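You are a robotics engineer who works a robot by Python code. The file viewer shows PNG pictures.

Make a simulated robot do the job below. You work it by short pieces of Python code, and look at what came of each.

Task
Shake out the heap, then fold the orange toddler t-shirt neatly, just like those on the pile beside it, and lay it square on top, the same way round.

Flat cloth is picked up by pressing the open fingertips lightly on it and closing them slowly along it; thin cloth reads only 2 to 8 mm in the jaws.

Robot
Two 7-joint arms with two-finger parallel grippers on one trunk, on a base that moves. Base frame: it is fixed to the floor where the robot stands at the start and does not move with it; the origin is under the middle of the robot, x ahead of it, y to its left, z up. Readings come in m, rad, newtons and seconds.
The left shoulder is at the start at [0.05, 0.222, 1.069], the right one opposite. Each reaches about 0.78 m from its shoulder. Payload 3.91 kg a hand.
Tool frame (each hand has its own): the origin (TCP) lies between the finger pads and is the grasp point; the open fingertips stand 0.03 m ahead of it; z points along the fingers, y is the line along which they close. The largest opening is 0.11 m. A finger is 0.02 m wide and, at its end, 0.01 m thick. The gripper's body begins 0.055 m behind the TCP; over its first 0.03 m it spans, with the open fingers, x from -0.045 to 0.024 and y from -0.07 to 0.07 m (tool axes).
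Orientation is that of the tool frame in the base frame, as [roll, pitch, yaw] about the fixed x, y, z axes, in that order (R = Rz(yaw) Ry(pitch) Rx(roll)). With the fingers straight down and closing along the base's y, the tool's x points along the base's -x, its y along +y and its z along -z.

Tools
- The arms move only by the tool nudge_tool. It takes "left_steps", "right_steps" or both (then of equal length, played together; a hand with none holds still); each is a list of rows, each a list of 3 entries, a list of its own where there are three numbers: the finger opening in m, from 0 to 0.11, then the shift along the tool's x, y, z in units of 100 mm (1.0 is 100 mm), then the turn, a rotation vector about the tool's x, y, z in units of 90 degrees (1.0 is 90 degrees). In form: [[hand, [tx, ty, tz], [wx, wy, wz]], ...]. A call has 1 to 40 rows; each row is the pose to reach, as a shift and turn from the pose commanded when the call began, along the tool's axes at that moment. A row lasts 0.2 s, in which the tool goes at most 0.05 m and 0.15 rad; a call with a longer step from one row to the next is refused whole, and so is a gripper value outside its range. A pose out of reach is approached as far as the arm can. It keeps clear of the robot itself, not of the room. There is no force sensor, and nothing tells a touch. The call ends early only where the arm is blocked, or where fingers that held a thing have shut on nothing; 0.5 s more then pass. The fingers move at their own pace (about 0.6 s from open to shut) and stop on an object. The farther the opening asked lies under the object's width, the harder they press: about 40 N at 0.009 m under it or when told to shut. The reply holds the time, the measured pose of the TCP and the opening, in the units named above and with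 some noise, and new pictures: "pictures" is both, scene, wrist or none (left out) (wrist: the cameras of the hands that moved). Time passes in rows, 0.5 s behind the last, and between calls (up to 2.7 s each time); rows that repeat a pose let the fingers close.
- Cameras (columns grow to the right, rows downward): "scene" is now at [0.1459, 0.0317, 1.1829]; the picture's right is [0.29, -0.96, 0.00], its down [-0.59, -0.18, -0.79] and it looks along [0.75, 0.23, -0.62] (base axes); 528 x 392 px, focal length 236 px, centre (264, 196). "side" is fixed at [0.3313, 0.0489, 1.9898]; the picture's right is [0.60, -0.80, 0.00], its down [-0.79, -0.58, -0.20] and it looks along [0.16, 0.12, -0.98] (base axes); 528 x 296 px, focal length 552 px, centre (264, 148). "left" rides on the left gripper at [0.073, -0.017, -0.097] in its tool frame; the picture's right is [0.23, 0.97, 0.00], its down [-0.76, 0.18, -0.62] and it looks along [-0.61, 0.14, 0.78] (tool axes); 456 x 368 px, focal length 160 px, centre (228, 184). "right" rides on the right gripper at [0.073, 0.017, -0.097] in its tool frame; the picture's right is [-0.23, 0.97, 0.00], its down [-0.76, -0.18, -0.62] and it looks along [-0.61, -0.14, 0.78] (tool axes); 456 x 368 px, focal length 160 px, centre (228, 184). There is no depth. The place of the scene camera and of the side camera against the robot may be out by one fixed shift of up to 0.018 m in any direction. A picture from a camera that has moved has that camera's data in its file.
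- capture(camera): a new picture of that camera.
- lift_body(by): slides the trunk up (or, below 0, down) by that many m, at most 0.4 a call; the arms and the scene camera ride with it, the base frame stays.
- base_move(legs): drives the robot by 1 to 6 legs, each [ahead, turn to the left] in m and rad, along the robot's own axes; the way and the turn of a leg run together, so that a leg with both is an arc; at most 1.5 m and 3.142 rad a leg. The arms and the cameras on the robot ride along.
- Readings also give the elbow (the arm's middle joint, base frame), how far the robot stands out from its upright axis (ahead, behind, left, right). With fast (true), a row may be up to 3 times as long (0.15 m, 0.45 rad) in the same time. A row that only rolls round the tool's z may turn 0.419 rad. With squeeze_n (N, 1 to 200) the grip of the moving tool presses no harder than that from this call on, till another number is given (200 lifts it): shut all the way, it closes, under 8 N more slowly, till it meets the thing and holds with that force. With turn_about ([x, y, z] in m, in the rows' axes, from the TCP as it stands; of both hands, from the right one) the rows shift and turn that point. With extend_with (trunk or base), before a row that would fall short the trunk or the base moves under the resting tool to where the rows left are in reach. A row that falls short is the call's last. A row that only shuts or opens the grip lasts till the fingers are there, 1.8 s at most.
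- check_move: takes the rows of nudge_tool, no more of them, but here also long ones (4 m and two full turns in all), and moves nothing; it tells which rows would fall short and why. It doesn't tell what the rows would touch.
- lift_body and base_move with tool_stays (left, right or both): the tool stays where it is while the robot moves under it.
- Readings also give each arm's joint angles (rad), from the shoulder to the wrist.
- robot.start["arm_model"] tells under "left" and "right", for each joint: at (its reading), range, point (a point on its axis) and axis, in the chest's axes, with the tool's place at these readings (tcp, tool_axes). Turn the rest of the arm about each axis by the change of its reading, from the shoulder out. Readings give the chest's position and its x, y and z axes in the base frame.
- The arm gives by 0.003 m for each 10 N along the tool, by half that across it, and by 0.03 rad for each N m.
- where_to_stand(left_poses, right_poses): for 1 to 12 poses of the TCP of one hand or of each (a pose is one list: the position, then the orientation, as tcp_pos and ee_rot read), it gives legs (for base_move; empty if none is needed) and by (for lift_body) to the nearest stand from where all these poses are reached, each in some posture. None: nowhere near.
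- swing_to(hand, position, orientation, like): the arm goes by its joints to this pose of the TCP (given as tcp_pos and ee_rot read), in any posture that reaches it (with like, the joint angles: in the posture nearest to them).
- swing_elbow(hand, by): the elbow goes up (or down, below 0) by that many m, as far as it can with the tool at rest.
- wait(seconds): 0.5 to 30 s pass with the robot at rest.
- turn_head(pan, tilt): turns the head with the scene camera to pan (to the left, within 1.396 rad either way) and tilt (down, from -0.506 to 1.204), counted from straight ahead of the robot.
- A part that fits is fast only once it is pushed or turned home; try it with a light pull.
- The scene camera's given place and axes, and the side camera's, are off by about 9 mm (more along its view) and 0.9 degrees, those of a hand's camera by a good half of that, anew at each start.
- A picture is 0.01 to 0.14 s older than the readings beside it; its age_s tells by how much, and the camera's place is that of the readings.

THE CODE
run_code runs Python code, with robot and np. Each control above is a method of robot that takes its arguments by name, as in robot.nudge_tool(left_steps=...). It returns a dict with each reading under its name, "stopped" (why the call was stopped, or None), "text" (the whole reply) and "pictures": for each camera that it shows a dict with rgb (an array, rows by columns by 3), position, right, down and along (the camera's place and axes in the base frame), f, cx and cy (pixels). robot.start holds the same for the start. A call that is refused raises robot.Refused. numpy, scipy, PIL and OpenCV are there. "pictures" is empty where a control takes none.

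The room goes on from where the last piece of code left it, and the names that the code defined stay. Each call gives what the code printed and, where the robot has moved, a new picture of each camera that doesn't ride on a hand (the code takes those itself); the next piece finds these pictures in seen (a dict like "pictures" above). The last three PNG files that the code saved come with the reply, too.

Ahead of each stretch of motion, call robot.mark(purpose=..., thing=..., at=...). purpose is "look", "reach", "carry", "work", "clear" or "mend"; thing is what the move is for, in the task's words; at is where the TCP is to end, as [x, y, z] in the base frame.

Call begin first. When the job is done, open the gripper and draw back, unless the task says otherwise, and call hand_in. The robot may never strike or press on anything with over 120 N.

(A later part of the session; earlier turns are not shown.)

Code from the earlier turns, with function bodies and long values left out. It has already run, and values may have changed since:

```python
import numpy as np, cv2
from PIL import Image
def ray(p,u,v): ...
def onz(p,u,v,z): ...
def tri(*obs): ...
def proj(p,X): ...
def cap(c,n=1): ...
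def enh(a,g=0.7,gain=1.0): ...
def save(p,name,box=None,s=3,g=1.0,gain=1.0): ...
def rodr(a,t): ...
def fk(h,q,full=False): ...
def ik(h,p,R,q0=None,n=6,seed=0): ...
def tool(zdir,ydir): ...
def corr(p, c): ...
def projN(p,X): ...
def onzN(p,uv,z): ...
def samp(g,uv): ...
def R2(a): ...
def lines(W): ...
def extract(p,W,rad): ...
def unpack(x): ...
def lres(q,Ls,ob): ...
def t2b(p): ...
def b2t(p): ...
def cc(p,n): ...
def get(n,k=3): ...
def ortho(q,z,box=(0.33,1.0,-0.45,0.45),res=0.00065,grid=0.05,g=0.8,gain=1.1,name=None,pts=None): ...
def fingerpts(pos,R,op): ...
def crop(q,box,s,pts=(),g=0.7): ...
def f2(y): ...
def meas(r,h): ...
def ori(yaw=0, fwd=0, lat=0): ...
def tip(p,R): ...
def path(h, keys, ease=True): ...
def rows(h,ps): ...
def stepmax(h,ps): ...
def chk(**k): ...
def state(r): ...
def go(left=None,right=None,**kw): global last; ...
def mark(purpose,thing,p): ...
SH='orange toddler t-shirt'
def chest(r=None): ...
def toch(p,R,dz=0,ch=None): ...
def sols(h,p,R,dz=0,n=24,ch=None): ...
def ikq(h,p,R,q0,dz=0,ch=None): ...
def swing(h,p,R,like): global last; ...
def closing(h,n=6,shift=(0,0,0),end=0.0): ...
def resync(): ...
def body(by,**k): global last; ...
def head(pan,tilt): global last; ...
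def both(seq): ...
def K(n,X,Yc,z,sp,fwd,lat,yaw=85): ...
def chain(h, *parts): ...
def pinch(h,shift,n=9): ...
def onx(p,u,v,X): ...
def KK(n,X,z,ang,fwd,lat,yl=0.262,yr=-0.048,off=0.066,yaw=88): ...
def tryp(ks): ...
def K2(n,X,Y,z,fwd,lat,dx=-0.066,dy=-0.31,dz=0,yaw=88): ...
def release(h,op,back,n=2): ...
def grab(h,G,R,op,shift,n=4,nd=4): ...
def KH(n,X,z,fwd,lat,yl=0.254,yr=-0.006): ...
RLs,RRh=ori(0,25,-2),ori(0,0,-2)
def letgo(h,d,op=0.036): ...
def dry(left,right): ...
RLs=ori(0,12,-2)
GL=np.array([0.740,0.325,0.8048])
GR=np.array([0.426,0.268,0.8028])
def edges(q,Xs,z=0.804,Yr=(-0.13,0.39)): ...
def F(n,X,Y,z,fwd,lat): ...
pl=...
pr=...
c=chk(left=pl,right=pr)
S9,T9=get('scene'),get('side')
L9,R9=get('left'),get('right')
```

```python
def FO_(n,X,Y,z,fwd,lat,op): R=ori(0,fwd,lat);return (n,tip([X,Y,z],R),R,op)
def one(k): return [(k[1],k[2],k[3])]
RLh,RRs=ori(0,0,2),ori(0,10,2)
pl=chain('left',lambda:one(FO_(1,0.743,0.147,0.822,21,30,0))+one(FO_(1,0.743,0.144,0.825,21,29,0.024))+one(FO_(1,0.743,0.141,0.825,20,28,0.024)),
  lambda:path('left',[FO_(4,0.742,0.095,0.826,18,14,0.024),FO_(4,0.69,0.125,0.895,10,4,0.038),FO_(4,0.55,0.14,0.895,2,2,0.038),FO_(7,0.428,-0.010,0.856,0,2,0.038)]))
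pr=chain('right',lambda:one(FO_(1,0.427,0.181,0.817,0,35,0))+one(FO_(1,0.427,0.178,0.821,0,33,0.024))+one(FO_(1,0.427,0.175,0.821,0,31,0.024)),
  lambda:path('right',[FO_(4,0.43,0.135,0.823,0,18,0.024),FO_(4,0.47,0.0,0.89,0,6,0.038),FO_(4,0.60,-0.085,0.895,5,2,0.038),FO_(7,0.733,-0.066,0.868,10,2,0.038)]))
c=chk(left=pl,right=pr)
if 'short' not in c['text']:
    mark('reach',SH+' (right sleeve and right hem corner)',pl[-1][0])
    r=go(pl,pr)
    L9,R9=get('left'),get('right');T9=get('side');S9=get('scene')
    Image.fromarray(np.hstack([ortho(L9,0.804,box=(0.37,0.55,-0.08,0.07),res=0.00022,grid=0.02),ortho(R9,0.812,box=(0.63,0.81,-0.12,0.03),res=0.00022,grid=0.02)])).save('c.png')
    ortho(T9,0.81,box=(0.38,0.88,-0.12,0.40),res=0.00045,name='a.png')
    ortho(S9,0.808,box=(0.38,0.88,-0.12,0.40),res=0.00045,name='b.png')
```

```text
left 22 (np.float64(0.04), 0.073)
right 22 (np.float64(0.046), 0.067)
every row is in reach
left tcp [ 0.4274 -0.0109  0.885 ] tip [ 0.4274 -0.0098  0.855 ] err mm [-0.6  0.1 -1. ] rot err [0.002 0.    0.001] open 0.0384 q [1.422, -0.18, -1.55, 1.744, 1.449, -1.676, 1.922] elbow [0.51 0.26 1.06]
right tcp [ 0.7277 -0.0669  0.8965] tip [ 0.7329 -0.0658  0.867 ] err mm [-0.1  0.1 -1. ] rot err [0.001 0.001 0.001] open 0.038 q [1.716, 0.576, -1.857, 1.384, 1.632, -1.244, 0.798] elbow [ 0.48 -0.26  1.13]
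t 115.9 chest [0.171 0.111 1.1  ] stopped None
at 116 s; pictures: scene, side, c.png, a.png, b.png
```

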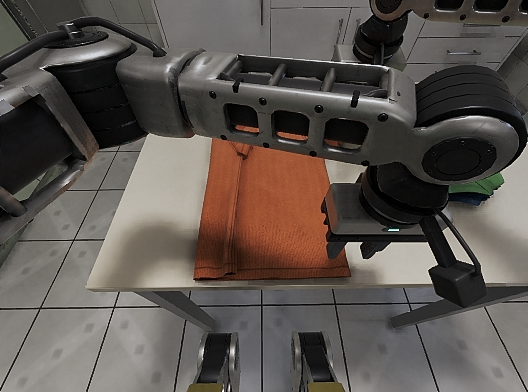

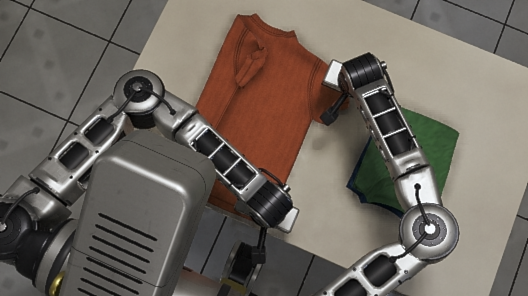

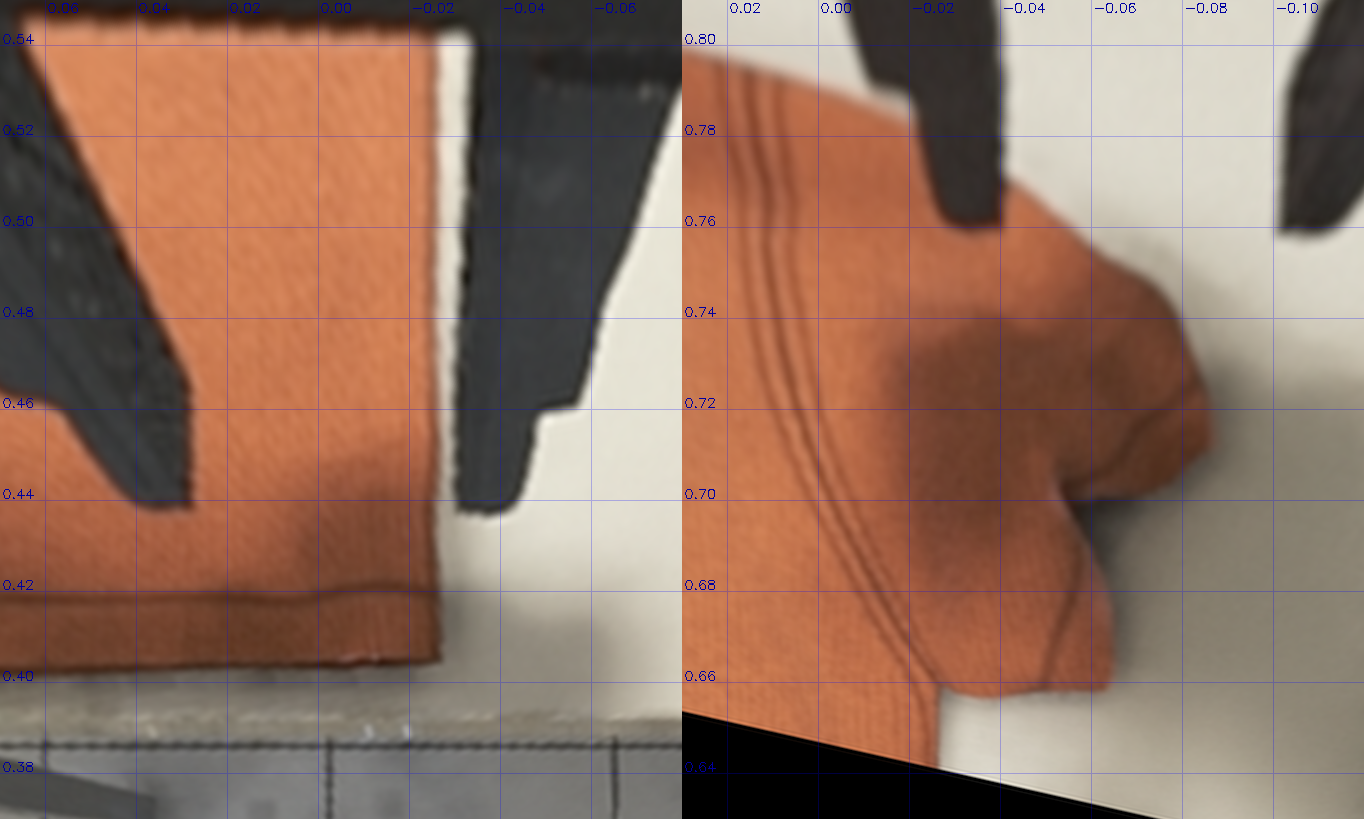

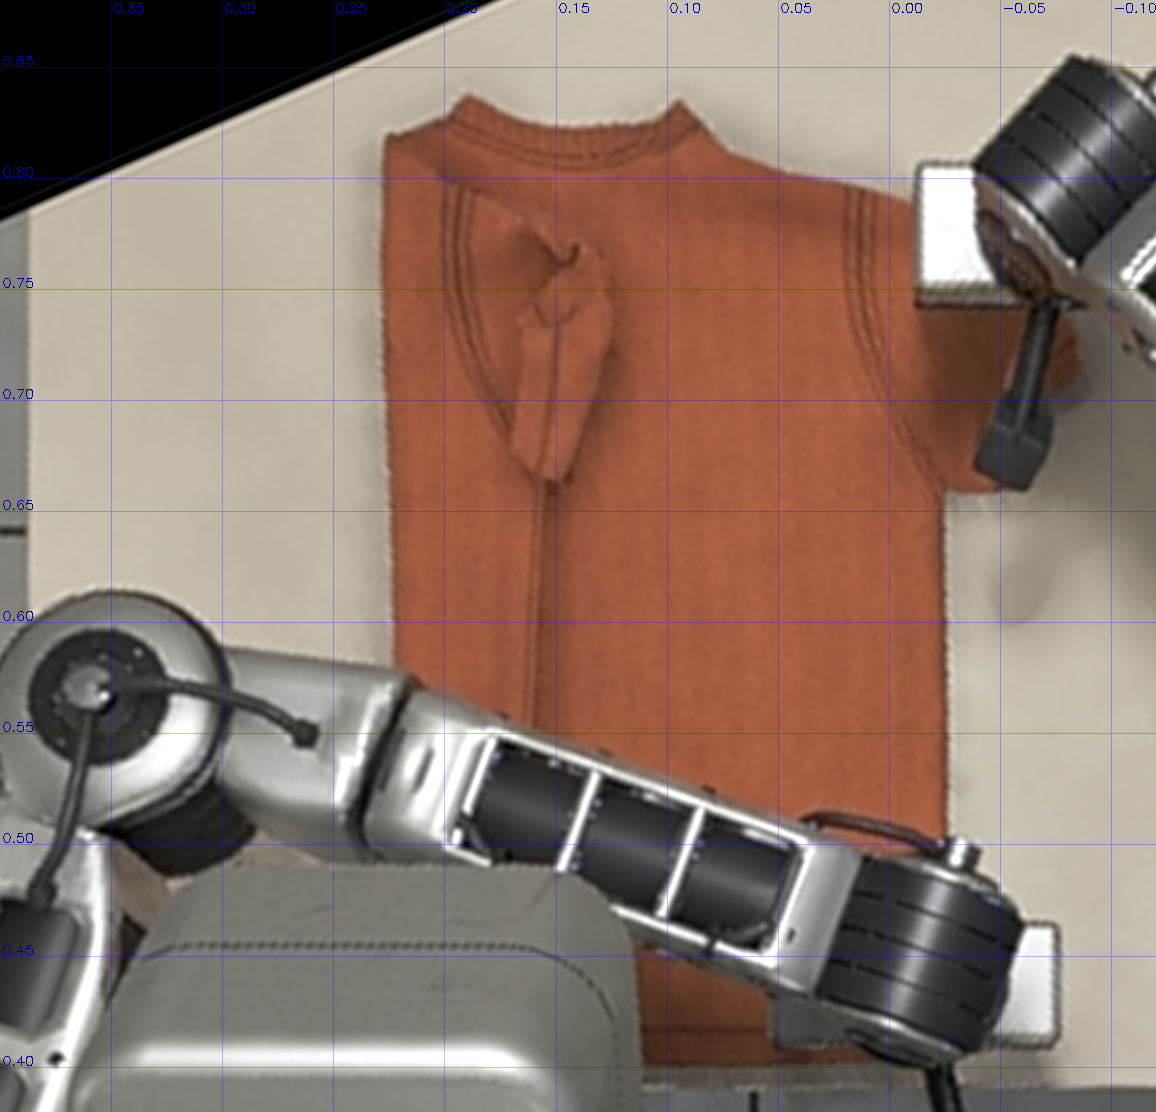

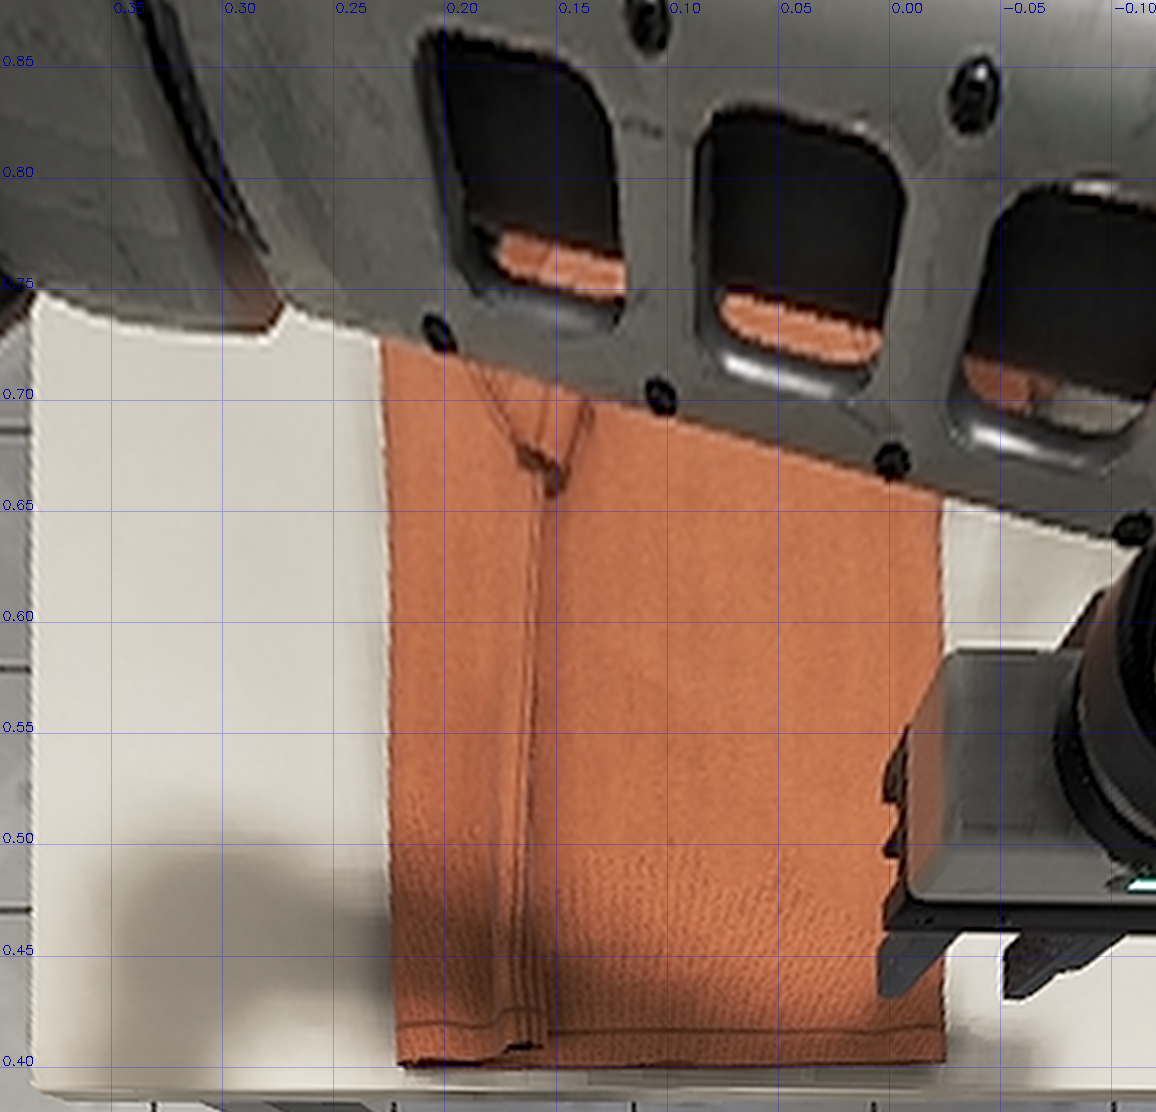

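```python
R9=get('right',6);T9=get('side',8)
u=proj(R9,[0.71,0.15,0.815]);print(u)
save(R9,'a.png',(300,20,456,200),7,0.7)
ortho(T9,0.815,box=(0.63,0.85,0.07,0.25),res=0.0002,grid=0.02,name='b.png')
```

```text
[458.84732925  49.31480662]
at 116 s; pictures: a.png, b.png
```

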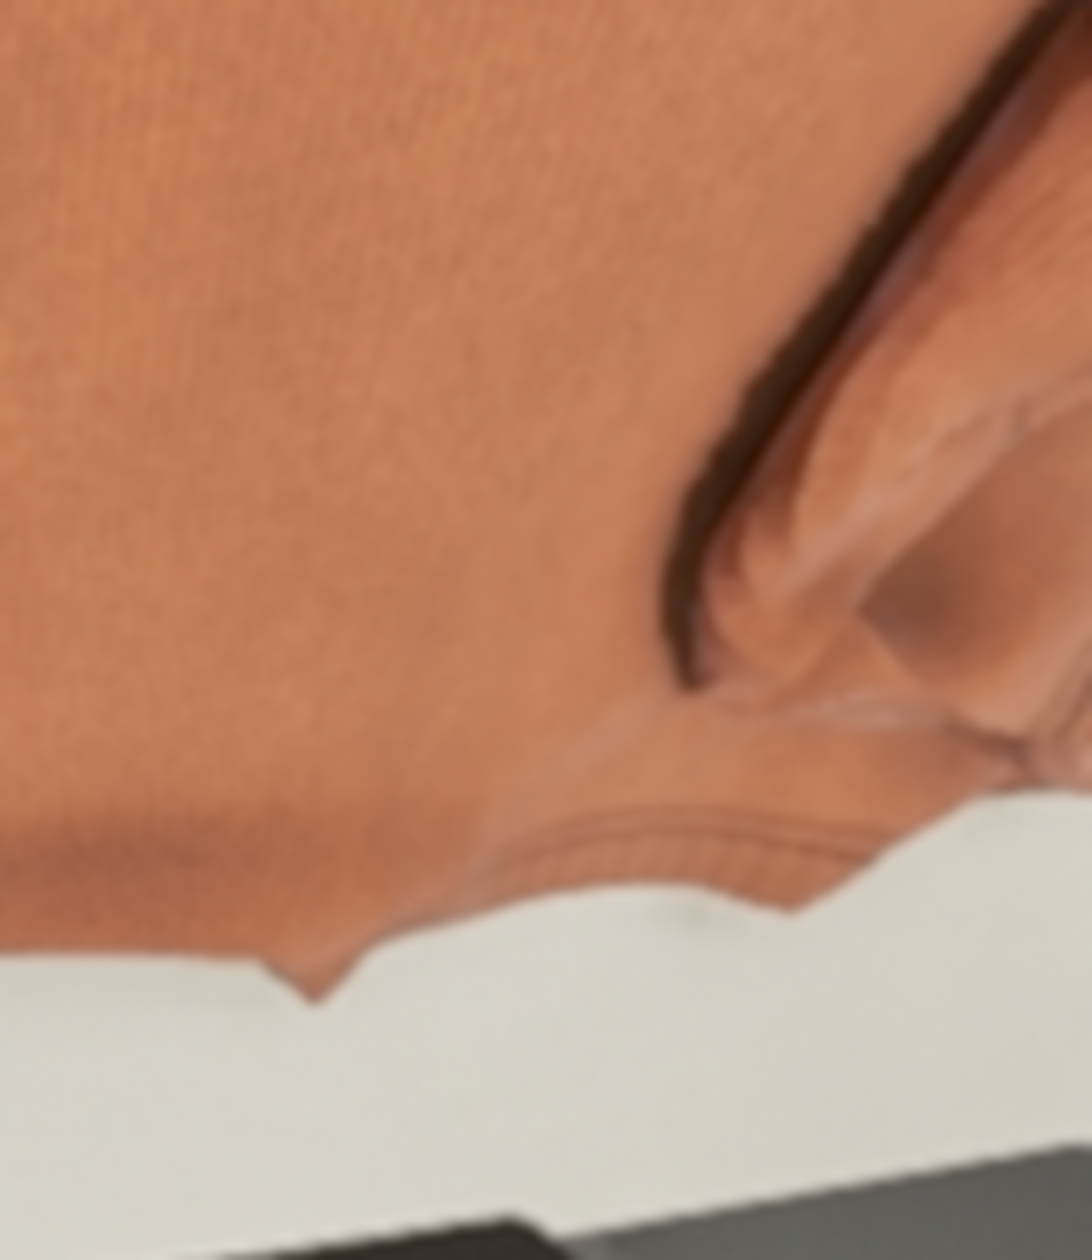

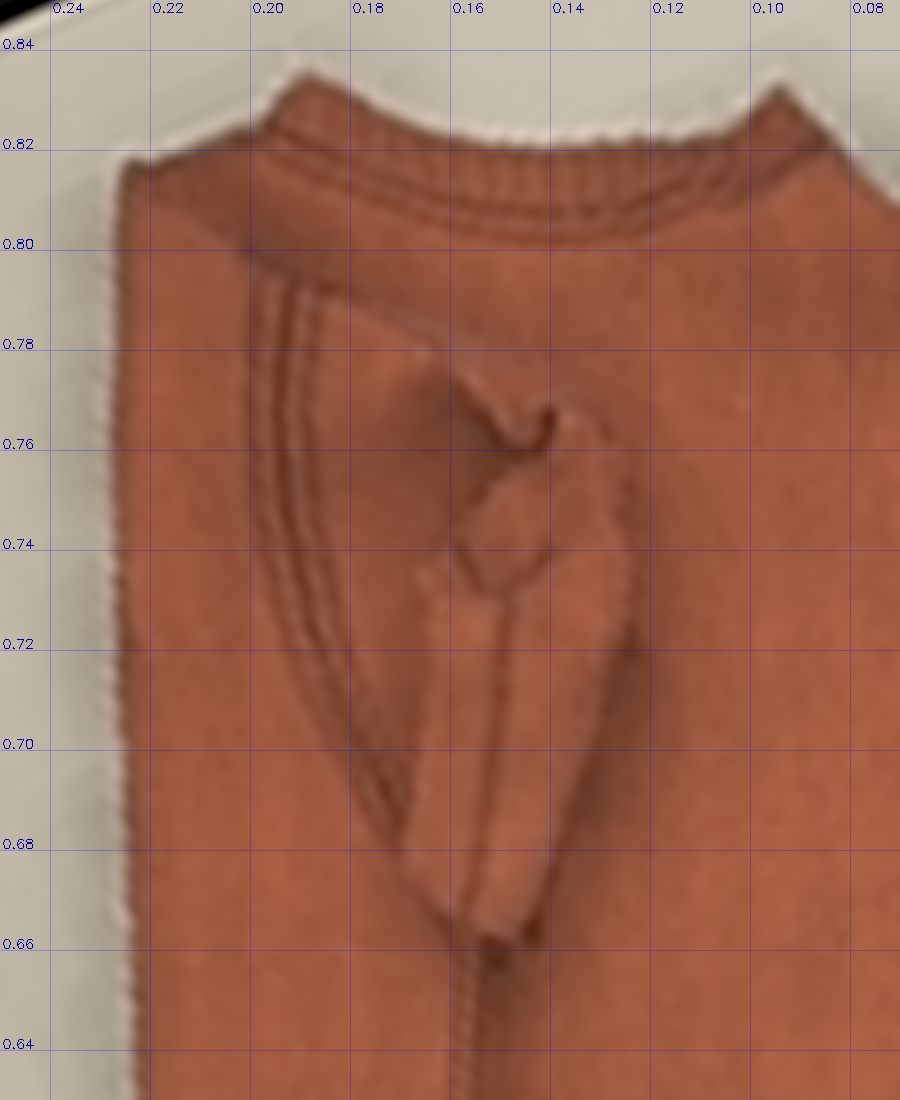

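```python
pl=path('left',[FO_(5,0.53,0.12,0.875,3,0,0.02),FO_(7,0.716,0.19,0.852,6,-8,0.004)])
c=chk(left=pl)
if 'short' not in c['text']:
    mark('mend',SH+' (curled left cuff)',pl[-1][0])
    r=go(pl)
    L9=get('left',4);S9=get('scene',4)
    save(L9,'a.png',(90,20,330,210),5.5,0.7)
    ortho(L9,0.818,box=(0.63,0.82,0.08,0.26),res=0.0002,grid=0.02,name='b.png')
```

```text
left 12 (np.float64(0.04), 0.023)
every row is in reach
left tcp [0.7126 0.1936 0.8797] tip [0.7156 0.1894 0.8502] err mm [-0.3 -0.5 -1.8] rot err [-0.001  0.003 -0.003] open 0.0097 q [1.407, 0.414, -1.417, 1.325, 1.414, -1.445, 0.897] elbow [0.5  0.43 1.06]
right tcp [ 0.7275 -0.0669  0.8968] tip [ 0.7327 -0.0659  0.8673] err mm [-0.3  0.2 -0.7] rot err [-0.001 -0.001  0.001] open 0.038 q [1.719, 0.576, -1.857, 1.384, 1.632, -1.244, 0.798] elbow [ 0.48 -0.26  1.13]
t 118.8 chest [0.171 0.111 1.099] stopped None
at 119 s; pictures: scene, side, a.png, b.png
```

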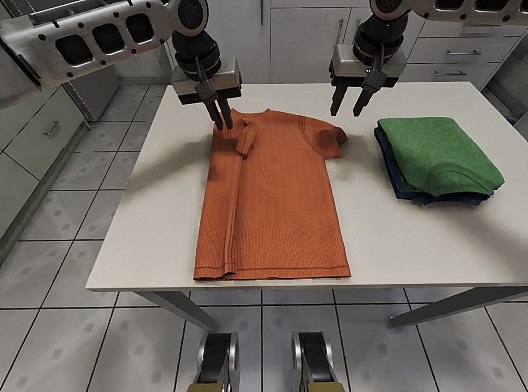

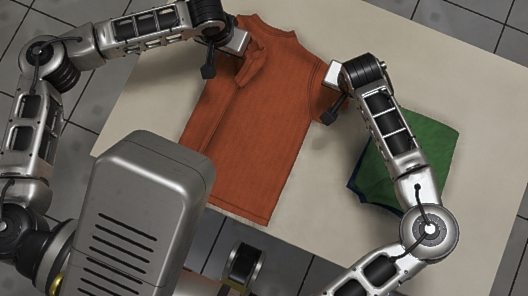

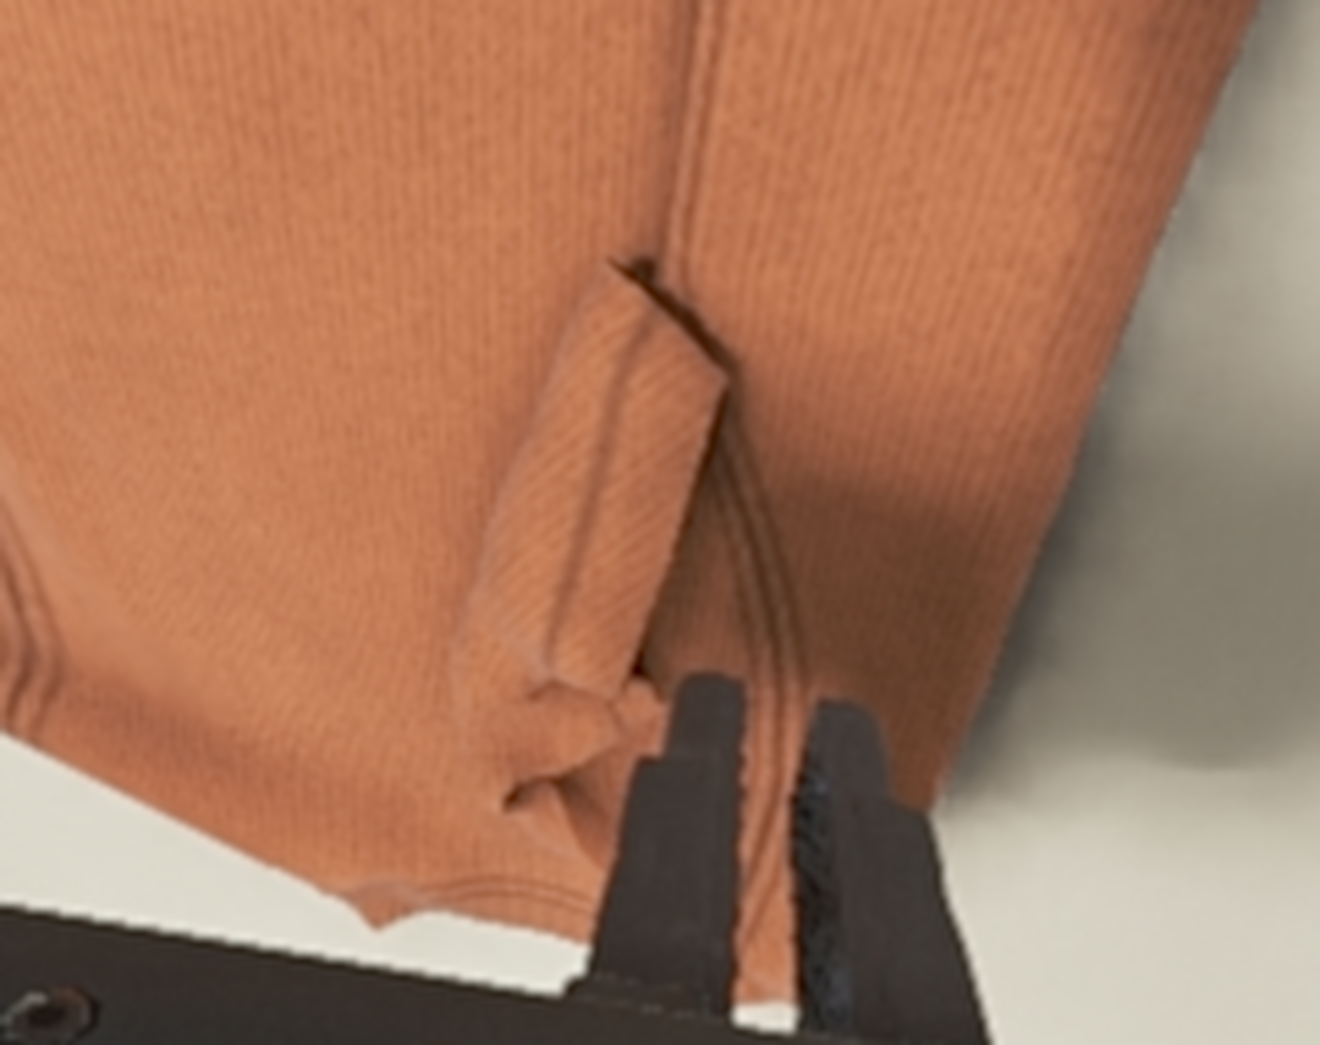

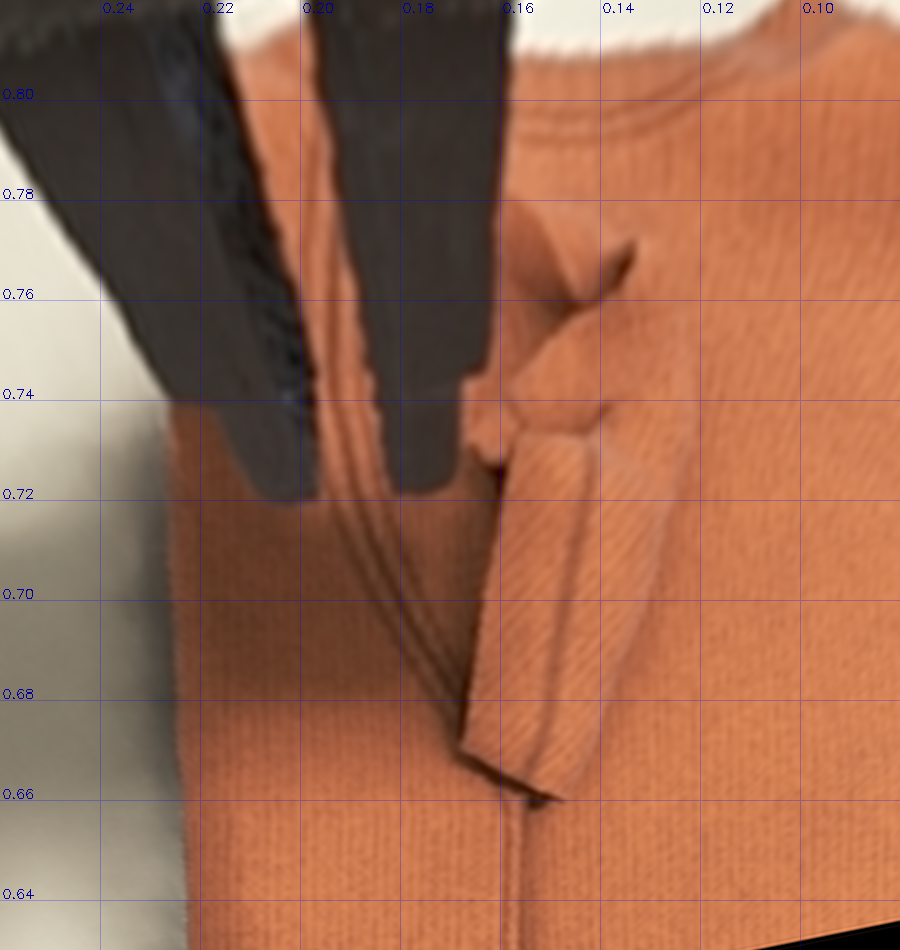

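```python
pl=path('left',[FO_(3,0.721,0.186,0.820,5,-7,0.004),FO_(5,0.722,0.135,0.818,5,-5,0.004)])
mark('mend',SH+' (stroke the left cuff flat)',pl[-1][0])
r=go(pl)
L9=get('left',3);S9=get('scene',3)
save(L9,'a.png',(110,20,350,210),5.5,0.7)
edges(S9,[0.5,0.6,0.66,0.7,0.75],z=0.808)
```

```text
left tcp [0.7189 0.1369 0.8465] tip [0.7213 0.1343 0.8167] err mm [-0.5 -0.7 -1.3] rot err [-0.001  0.005 -0.002] open 0.0032 q [1.389, 0.195, -1.48, 1.115, 1.375, -1.421, 0.916] elbow [0.51 0.37 1.05]
right tcp [ 0.7275 -0.067   0.8968] tip [ 0.7327 -0.0659  0.8673] err mm [-0.3  0.1 -0.7] rot err [-0.001 -0.001  0.001] open 0.038 q [1.719, 0.576, -1.857, 1.384, 1.632, -1.246, 0.798] elbow [ 0.48 -0.26  1.13]
t 120.8 chest [0.171 0.111 1.099] stopped None
scene 0.5 [-0.025  0.224]
scene 0.6 [-0.0245  0.2235]
scene 0.66 [-0.064  0.226]
scene 0.7 [-0.0665  0.2265]
scene 0.75 [-0.0835  0.1265  0.138   0.1395  0.151   0.229 ]
at 121 s; pictures: scene, side, a.png
```

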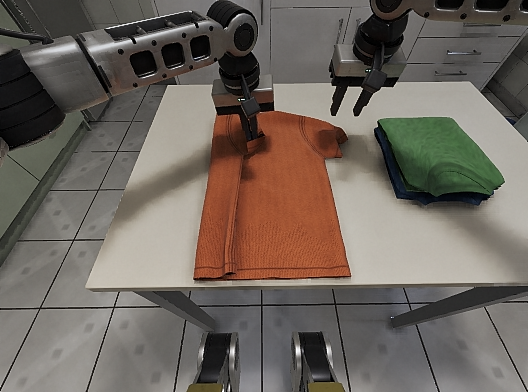

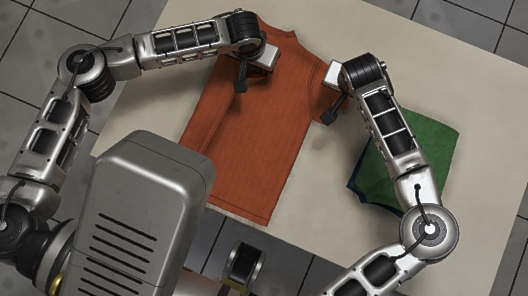

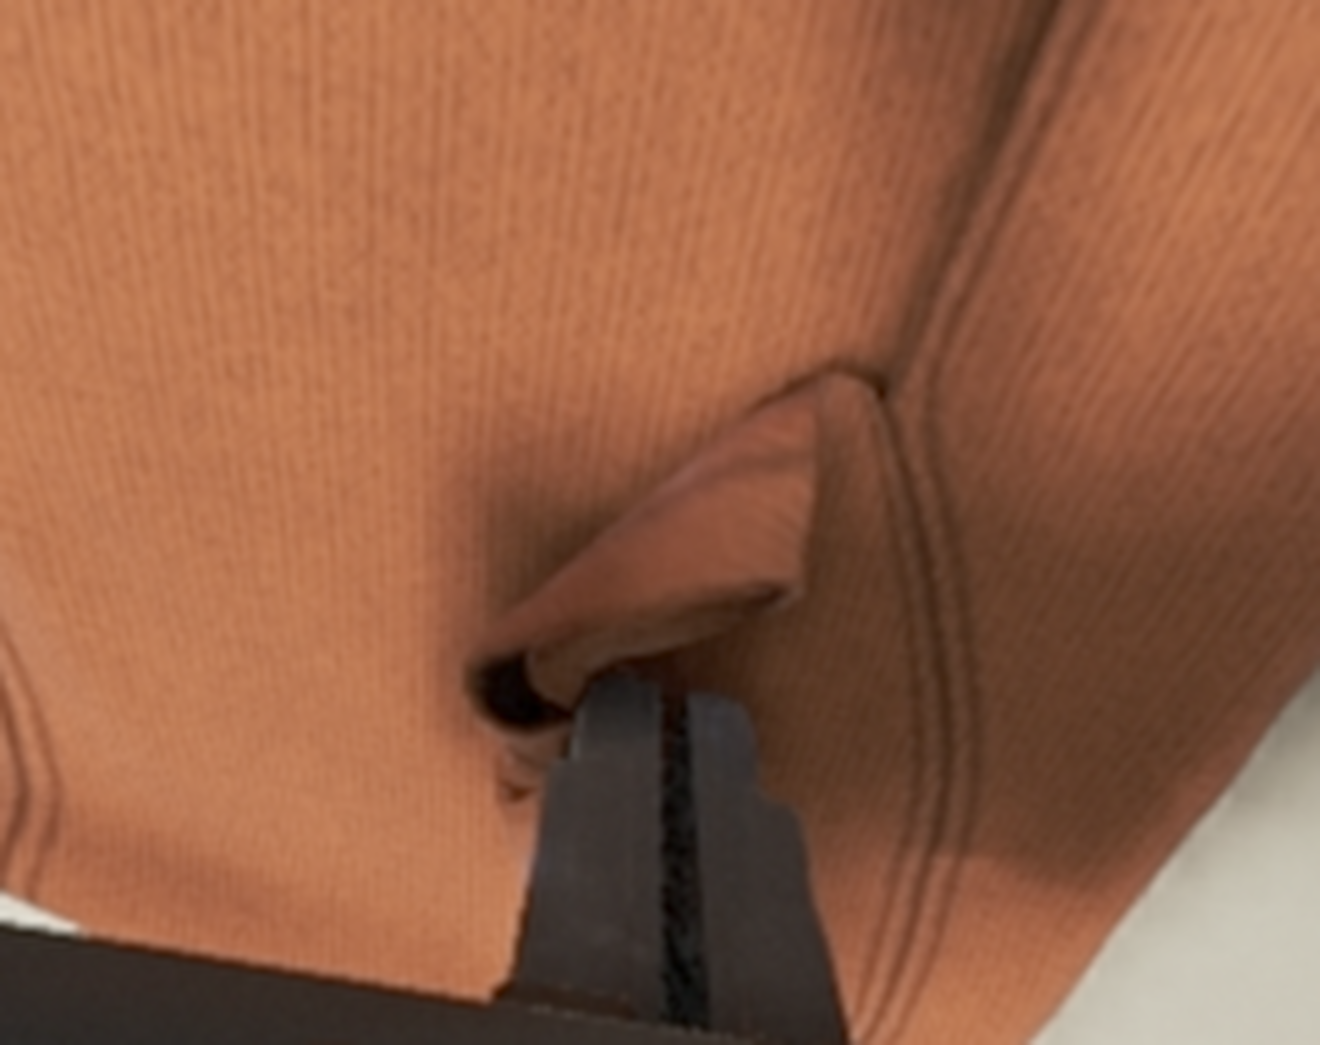

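```python
pl=path('left',[FO_(5,0.719,0.078,0.8175,5,-14,0.004),FO_(3,0.70,0.072,0.87,5,-14,0.02),FO_(5,0.54,0.075,0.885,2,-4,0.038),FO_(5,0.428,-0.010,0.852,0,2,0.038)])
c=chk(left=pl)
if 'short' not in c['text']:
    mark('mend',SH+' (stroke the left cuff flat)',pl[4][0])
    r=go(pl)
    T9=get('side',5);R9=get('right',4)
    ortho(T9,0.812,box=(0.6,0.86,-0.10,0.25),res=0.00027,grid=0.02,name='b.png')
    save(R9,'a.png',(300,0,456,180),6,0.7)
```

```text
left 18 (np.float64(0.038), 0.036)
every row is in reach
left tcp [ 0.4276 -0.0115  0.8815] tip [ 0.4276 -0.0103  0.8515] err mm [-0.4 -0.4 -0.5] rot err [ 0.004  0.002 -0.004] open 0.0376 q [1.426, -0.182, -1.562, 1.737, 1.45, -1.663, 1.915] elbow [0.51 0.26 1.06]
right tcp [ 0.7275 -0.067   0.8967] tip [ 0.7327 -0.0659  0.8672] err mm [-0.3  0.1 -0.8] rot err [-0.001 -0.001  0.001] open 0.038 q [1.719, 0.574, -1.857, 1.384, 1.632, -1.246, 0.798] elbow [ 0.48 -0.26  1.13]
t 125.1 chest [0.171 0.111 1.099] stopped None
at 125 s; pictures: scene, side, b.png, a.png
```

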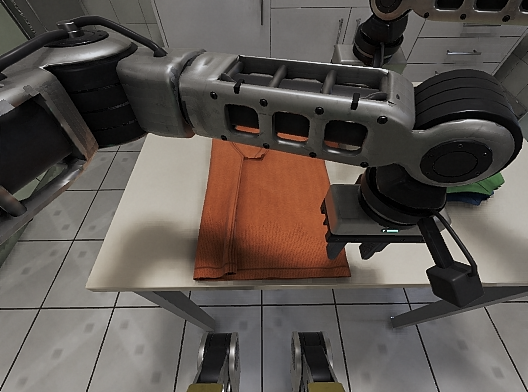

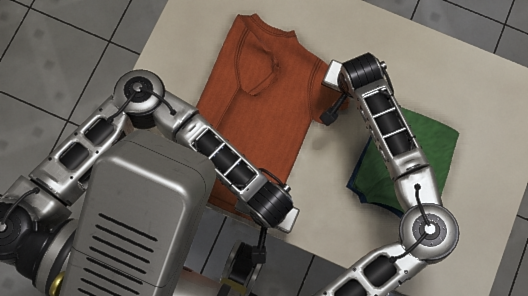

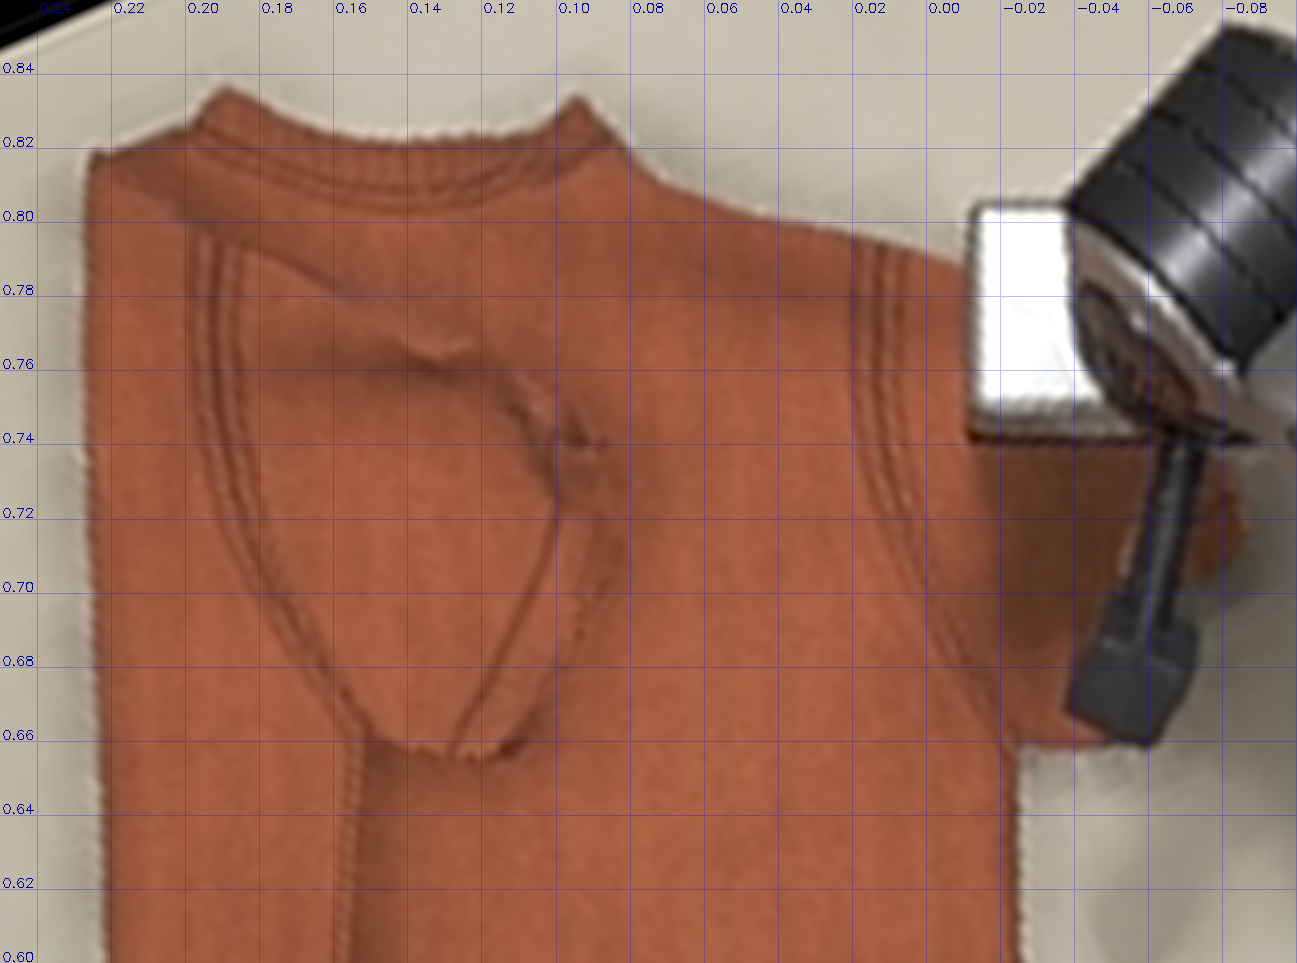

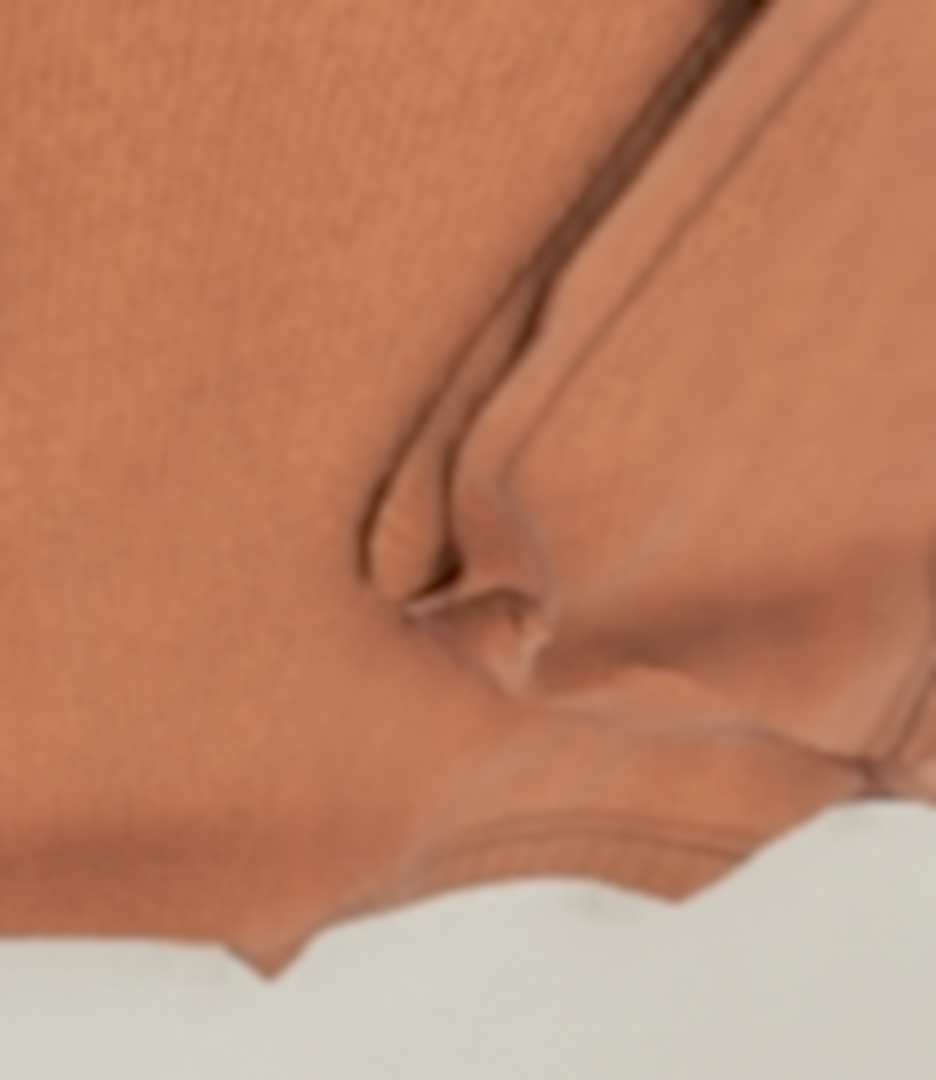

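```python
GL=np.array([0.426,-0.012,0.802]);GR=np.array([0.729,-0.071,0.8042])
pl=grab('left',GL,RLh,0.038,[0,0.018,0]);pr=grab('right',GR,RRs,0.038,[0,0.016,0])
c=chk(left=pl,right=pr)
if 'short' not in c['text']:
    mark('reach',SH+' (pinch right sleeve and hem corner)',pr[-1][0])
    r=go(pl,pr)
    L9,R9=get('left'),get('right');S9=get('scene')
    Image.fromarray(np.hstack([crop(L9,(150,40,300,220),4.6),crop(R9,(150,40,300,220),4.6)])).save('c.png')
    edges(S9,[0.41,0.45,0.5,0.55],z=0.808)
```

```text
left 9 (np.float64(0.017), 0.0)
right 9 (np.float64(0.021), 0.0)
every row is in reach
left tcp [0.4251 0.0045 0.8322] tip [0.425  0.0054 0.8022] err mm [-0.9 -0.5  0.5] rot err [-0.005  0.003  0.002] open 0.0029 q [1.34, -0.122, -1.667, 1.78, 1.346, -1.58, 1.92] elbow [0.51 0.28 1.03]
right tcp [ 0.7238 -0.0559  0.8327] tip [ 0.7292 -0.0548  0.8032] err mm [-0.   0.2 -0.7] rot err [-0.001 -0.008  0.001] open 0.0048 q [1.599, 0.539, -1.892, 1.368, 1.541, -1.127, 0.852] elbow [ 0.48 -0.25  1.1 ]
t 127.4 chest [0.17  0.111 1.101] stopped None
scene 0.41 [-0.08   -0.079   0.0005  0.0075  0.016   0.2175]
scene 0.45 [0.0315 0.22  ]
scene 0.5 [-0.084  -0.0825 -0.024  -0.023   0.0295  0.22  ]
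scene 0.55 [0.011 0.221]
at 127 s; pictures: scene, side, c.png
```

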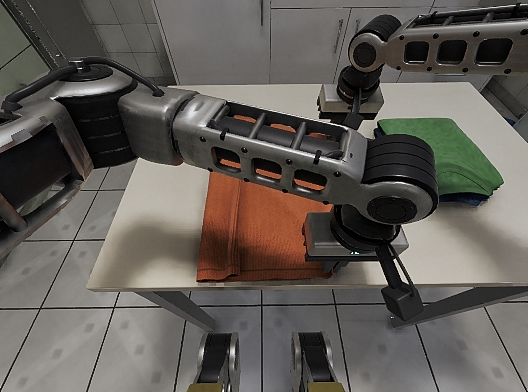

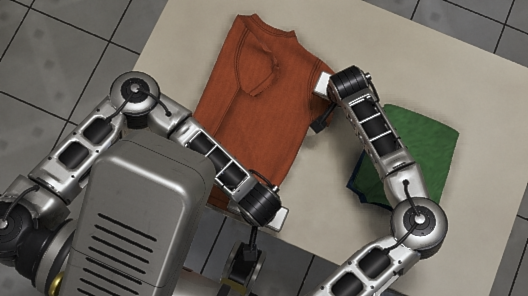

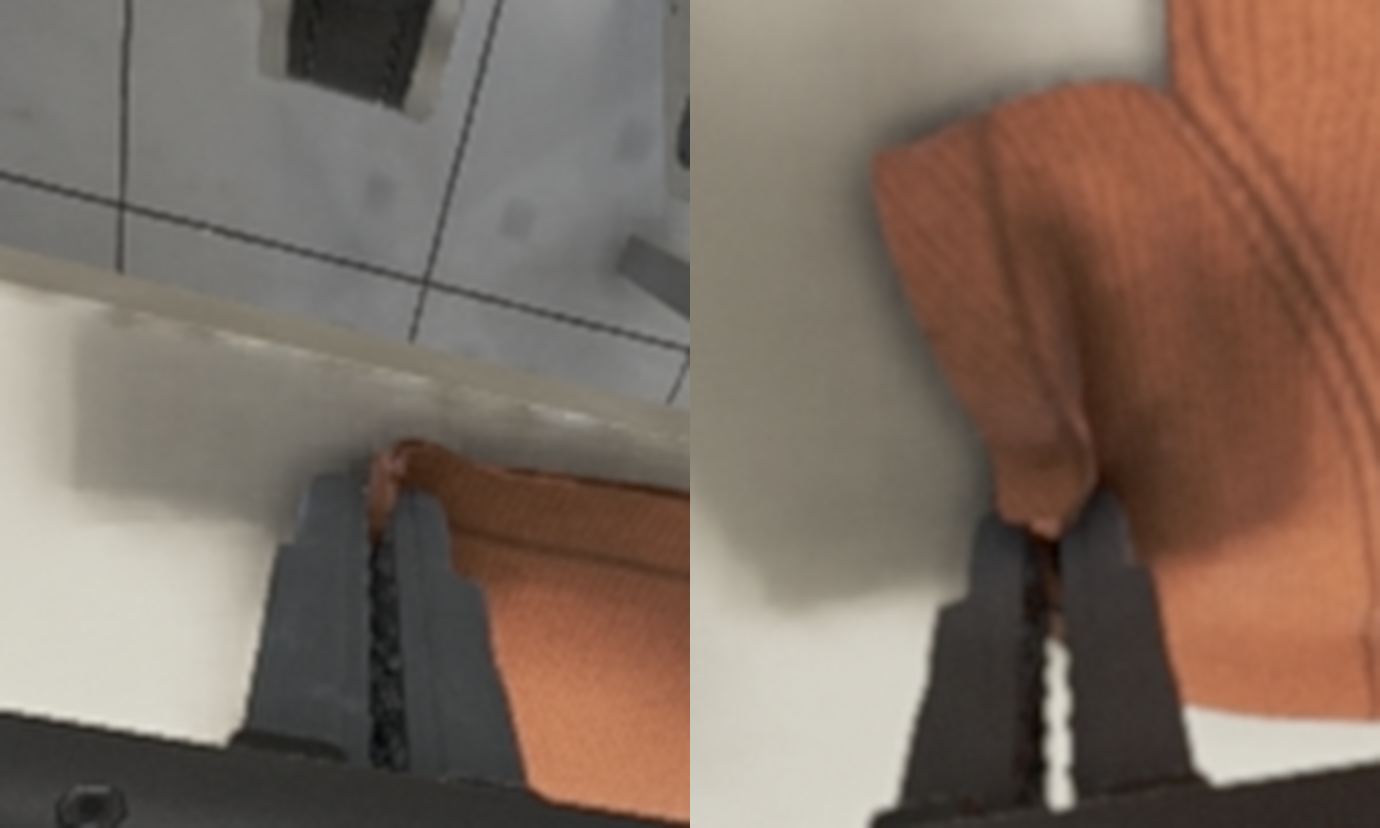

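```python
pr=path('right',[F(4,0.730,-0.025,0.872,12,-4),F(3,0.731,0.048,0.903,15,-14),F(3,0.732,0.118,0.874,18,-24),F(4,0.733,0.154,0.829,20,-30)])
pl=path('left',[F(4,0.426,0.017,0.829,0,-6),F(3,0.426,0.045,0.841,0,-17),F(3,0.426,0.072,0.832,0,-28),F(4,0.426,0.085,0.816,0,-35)])
c=chk(left=pl,right=pr)
if 'short' not in c['text']:
    mark('work','fold the right side of the '+SH,pr[-1][0])
    r=go(pl,pr)
    S9,T9=get('scene'),get('side');L9,R9=get('left'),get('right')
    ortho(T9,0.81,box=(0.38,0.88,-0.06,0.34),res=0.00045,name='a.png')
    ortho(S9,0.81,box=(0.38,0.88,-0.06,0.34),res=0.00045,name='b.png')
    Image.fromarray(np.vstack([crop(L9,(0,0,456,230),3),crop(R9,(0,0,456,230),3)])).save('c.png')
    edges(S9,[0.41,0.45,0.5,0.55,0.6,0.7,0.75,0.8],z=0.808);edges(T9,[0.41,0.5,0.55,0.6,0.7,0.75,0.79],z=0.81)
```

```text
left 14 (np.float64(0.013), 0.064)
right 14 (np.float64(0.031), 0.061)
right hand would fall short: row 13, 14 (row 13: joint 2 at its end (1 is at the shoulder); short by 0.012 m and 0.017 rad; no clear posture reaches the last pose from here; it does with the tool turned by [0.192, -0.105, 0.157] rad about the base axes; with extend_with the robot looks for a place from which the rows are in reach)
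at 127 s; pictures: scene, side
```

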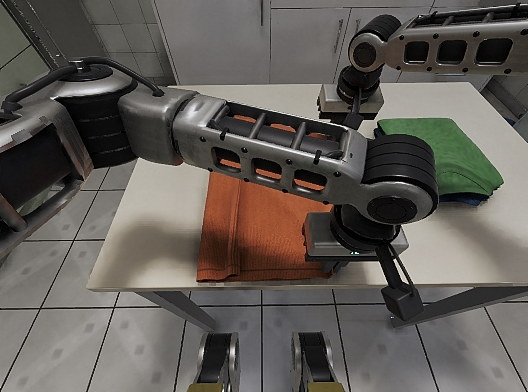

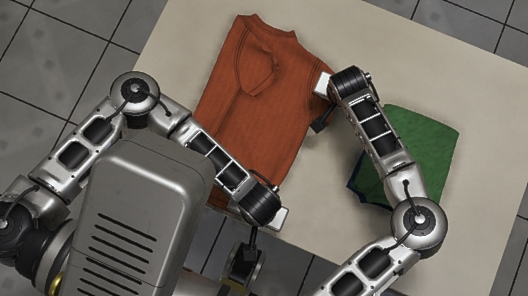

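```python
pr=path('right',[F(4,0.730,-0.025,0.872,12,-2),F(3,0.731,0.048,0.903,15,-8),F(3,0.732,0.118,0.874,17,-14),F(4,0.733,0.154,0.827,18,-18)])
c=chk(left=pl,right=pr)
if 'short' not in c['text']:
    mark('work','fold the right side of the '+SH,pr[-1][0])
    r=go(pl,pr)
    S9,T9=get('scene'),get('side');L9,R9=get('left'),get('right')
    ortho(T9,0.81,box=(0.38,0.88,-0.06,0.34),res=0.00045,name='a.png')
    ortho(S9,0.81,box=(0.38,0.88,-0.06,0.34),res=0.00045,name='b.png')
    Image.fromarray(np.vstack([crop(L9,(0,0,456,230),3),crop(R9,(0,0,456,230),3)])).save('c.png')
    edges(S9,[0.41,0.45,0.5,0.55,0.6,0.7,0.75,0.8],z=0.808);edges(T9,[0.41,0.5,0.55,0.6,0.7,0.75,0.79],z=0.81)
```

```text
left 14 (np.float64(0.013), 0.064)
right 14 (np.float64(0.031), 0.039)
every row is in reach
left tcp [0.4256 0.1022 0.8393] tip [0.4256 0.085  0.8148] err mm [-0.4 -0.  -1.3] rot err [-0.002 -0.002 -0.004] open 0.0029 q [1.112, 0.661, -1.587, 2.36, 1.023, -1.012, 1.71] elbow [0.44 0.5  0.99]
right tcp [0.7244 0.1636 0.8538] tip [0.7336 0.1544 0.8268] err mm [ 0.5  0.4 -0.3] rot err [-0.002 -0.003  0.   ] open 0.0042 q [1.574, -0.312, -1.969, 0.728, 1.435, -1.426, 1.086] elbow [ 0.5  -0.    1.09]
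t 130.7 chest [0.171 0.111 1.1  ] stopped None
scene 0.41 [0.0425 0.1825 0.201  0.2135]
scene 0.45 [0.042  0.081  0.2435 0.244 ]
scene 0.5 [0.046  0.0805 0.276  0.2765]
scene 0.55 [0.0495 0.197 ]
scene 0.6 [0.053  0.2225]
scene 0.7 [0.0545 0.2265]
scene 0.75 [0.054  0.228  0.2405 0.2415 0.281  0.282 ]
scene 0.8 [0.0625 0.1565 0.1855 0.191  0.194  0.238  0.2735 0.275  0.2875 0.288 ]
side 0.41 [0.043  0.1005]
side 0.5 [0.0515 0.219 ]
side 0.55 [0.074  0.2195]
side 0.6 [0.133 0.221]
side 0.7 [0.055 0.139]
side 0.75 [0.0565 0.1545]
side 0.79 [0.0655 0.227 ]
at 131 s; pictures: scene, side, a.png, b.png, c.png
```

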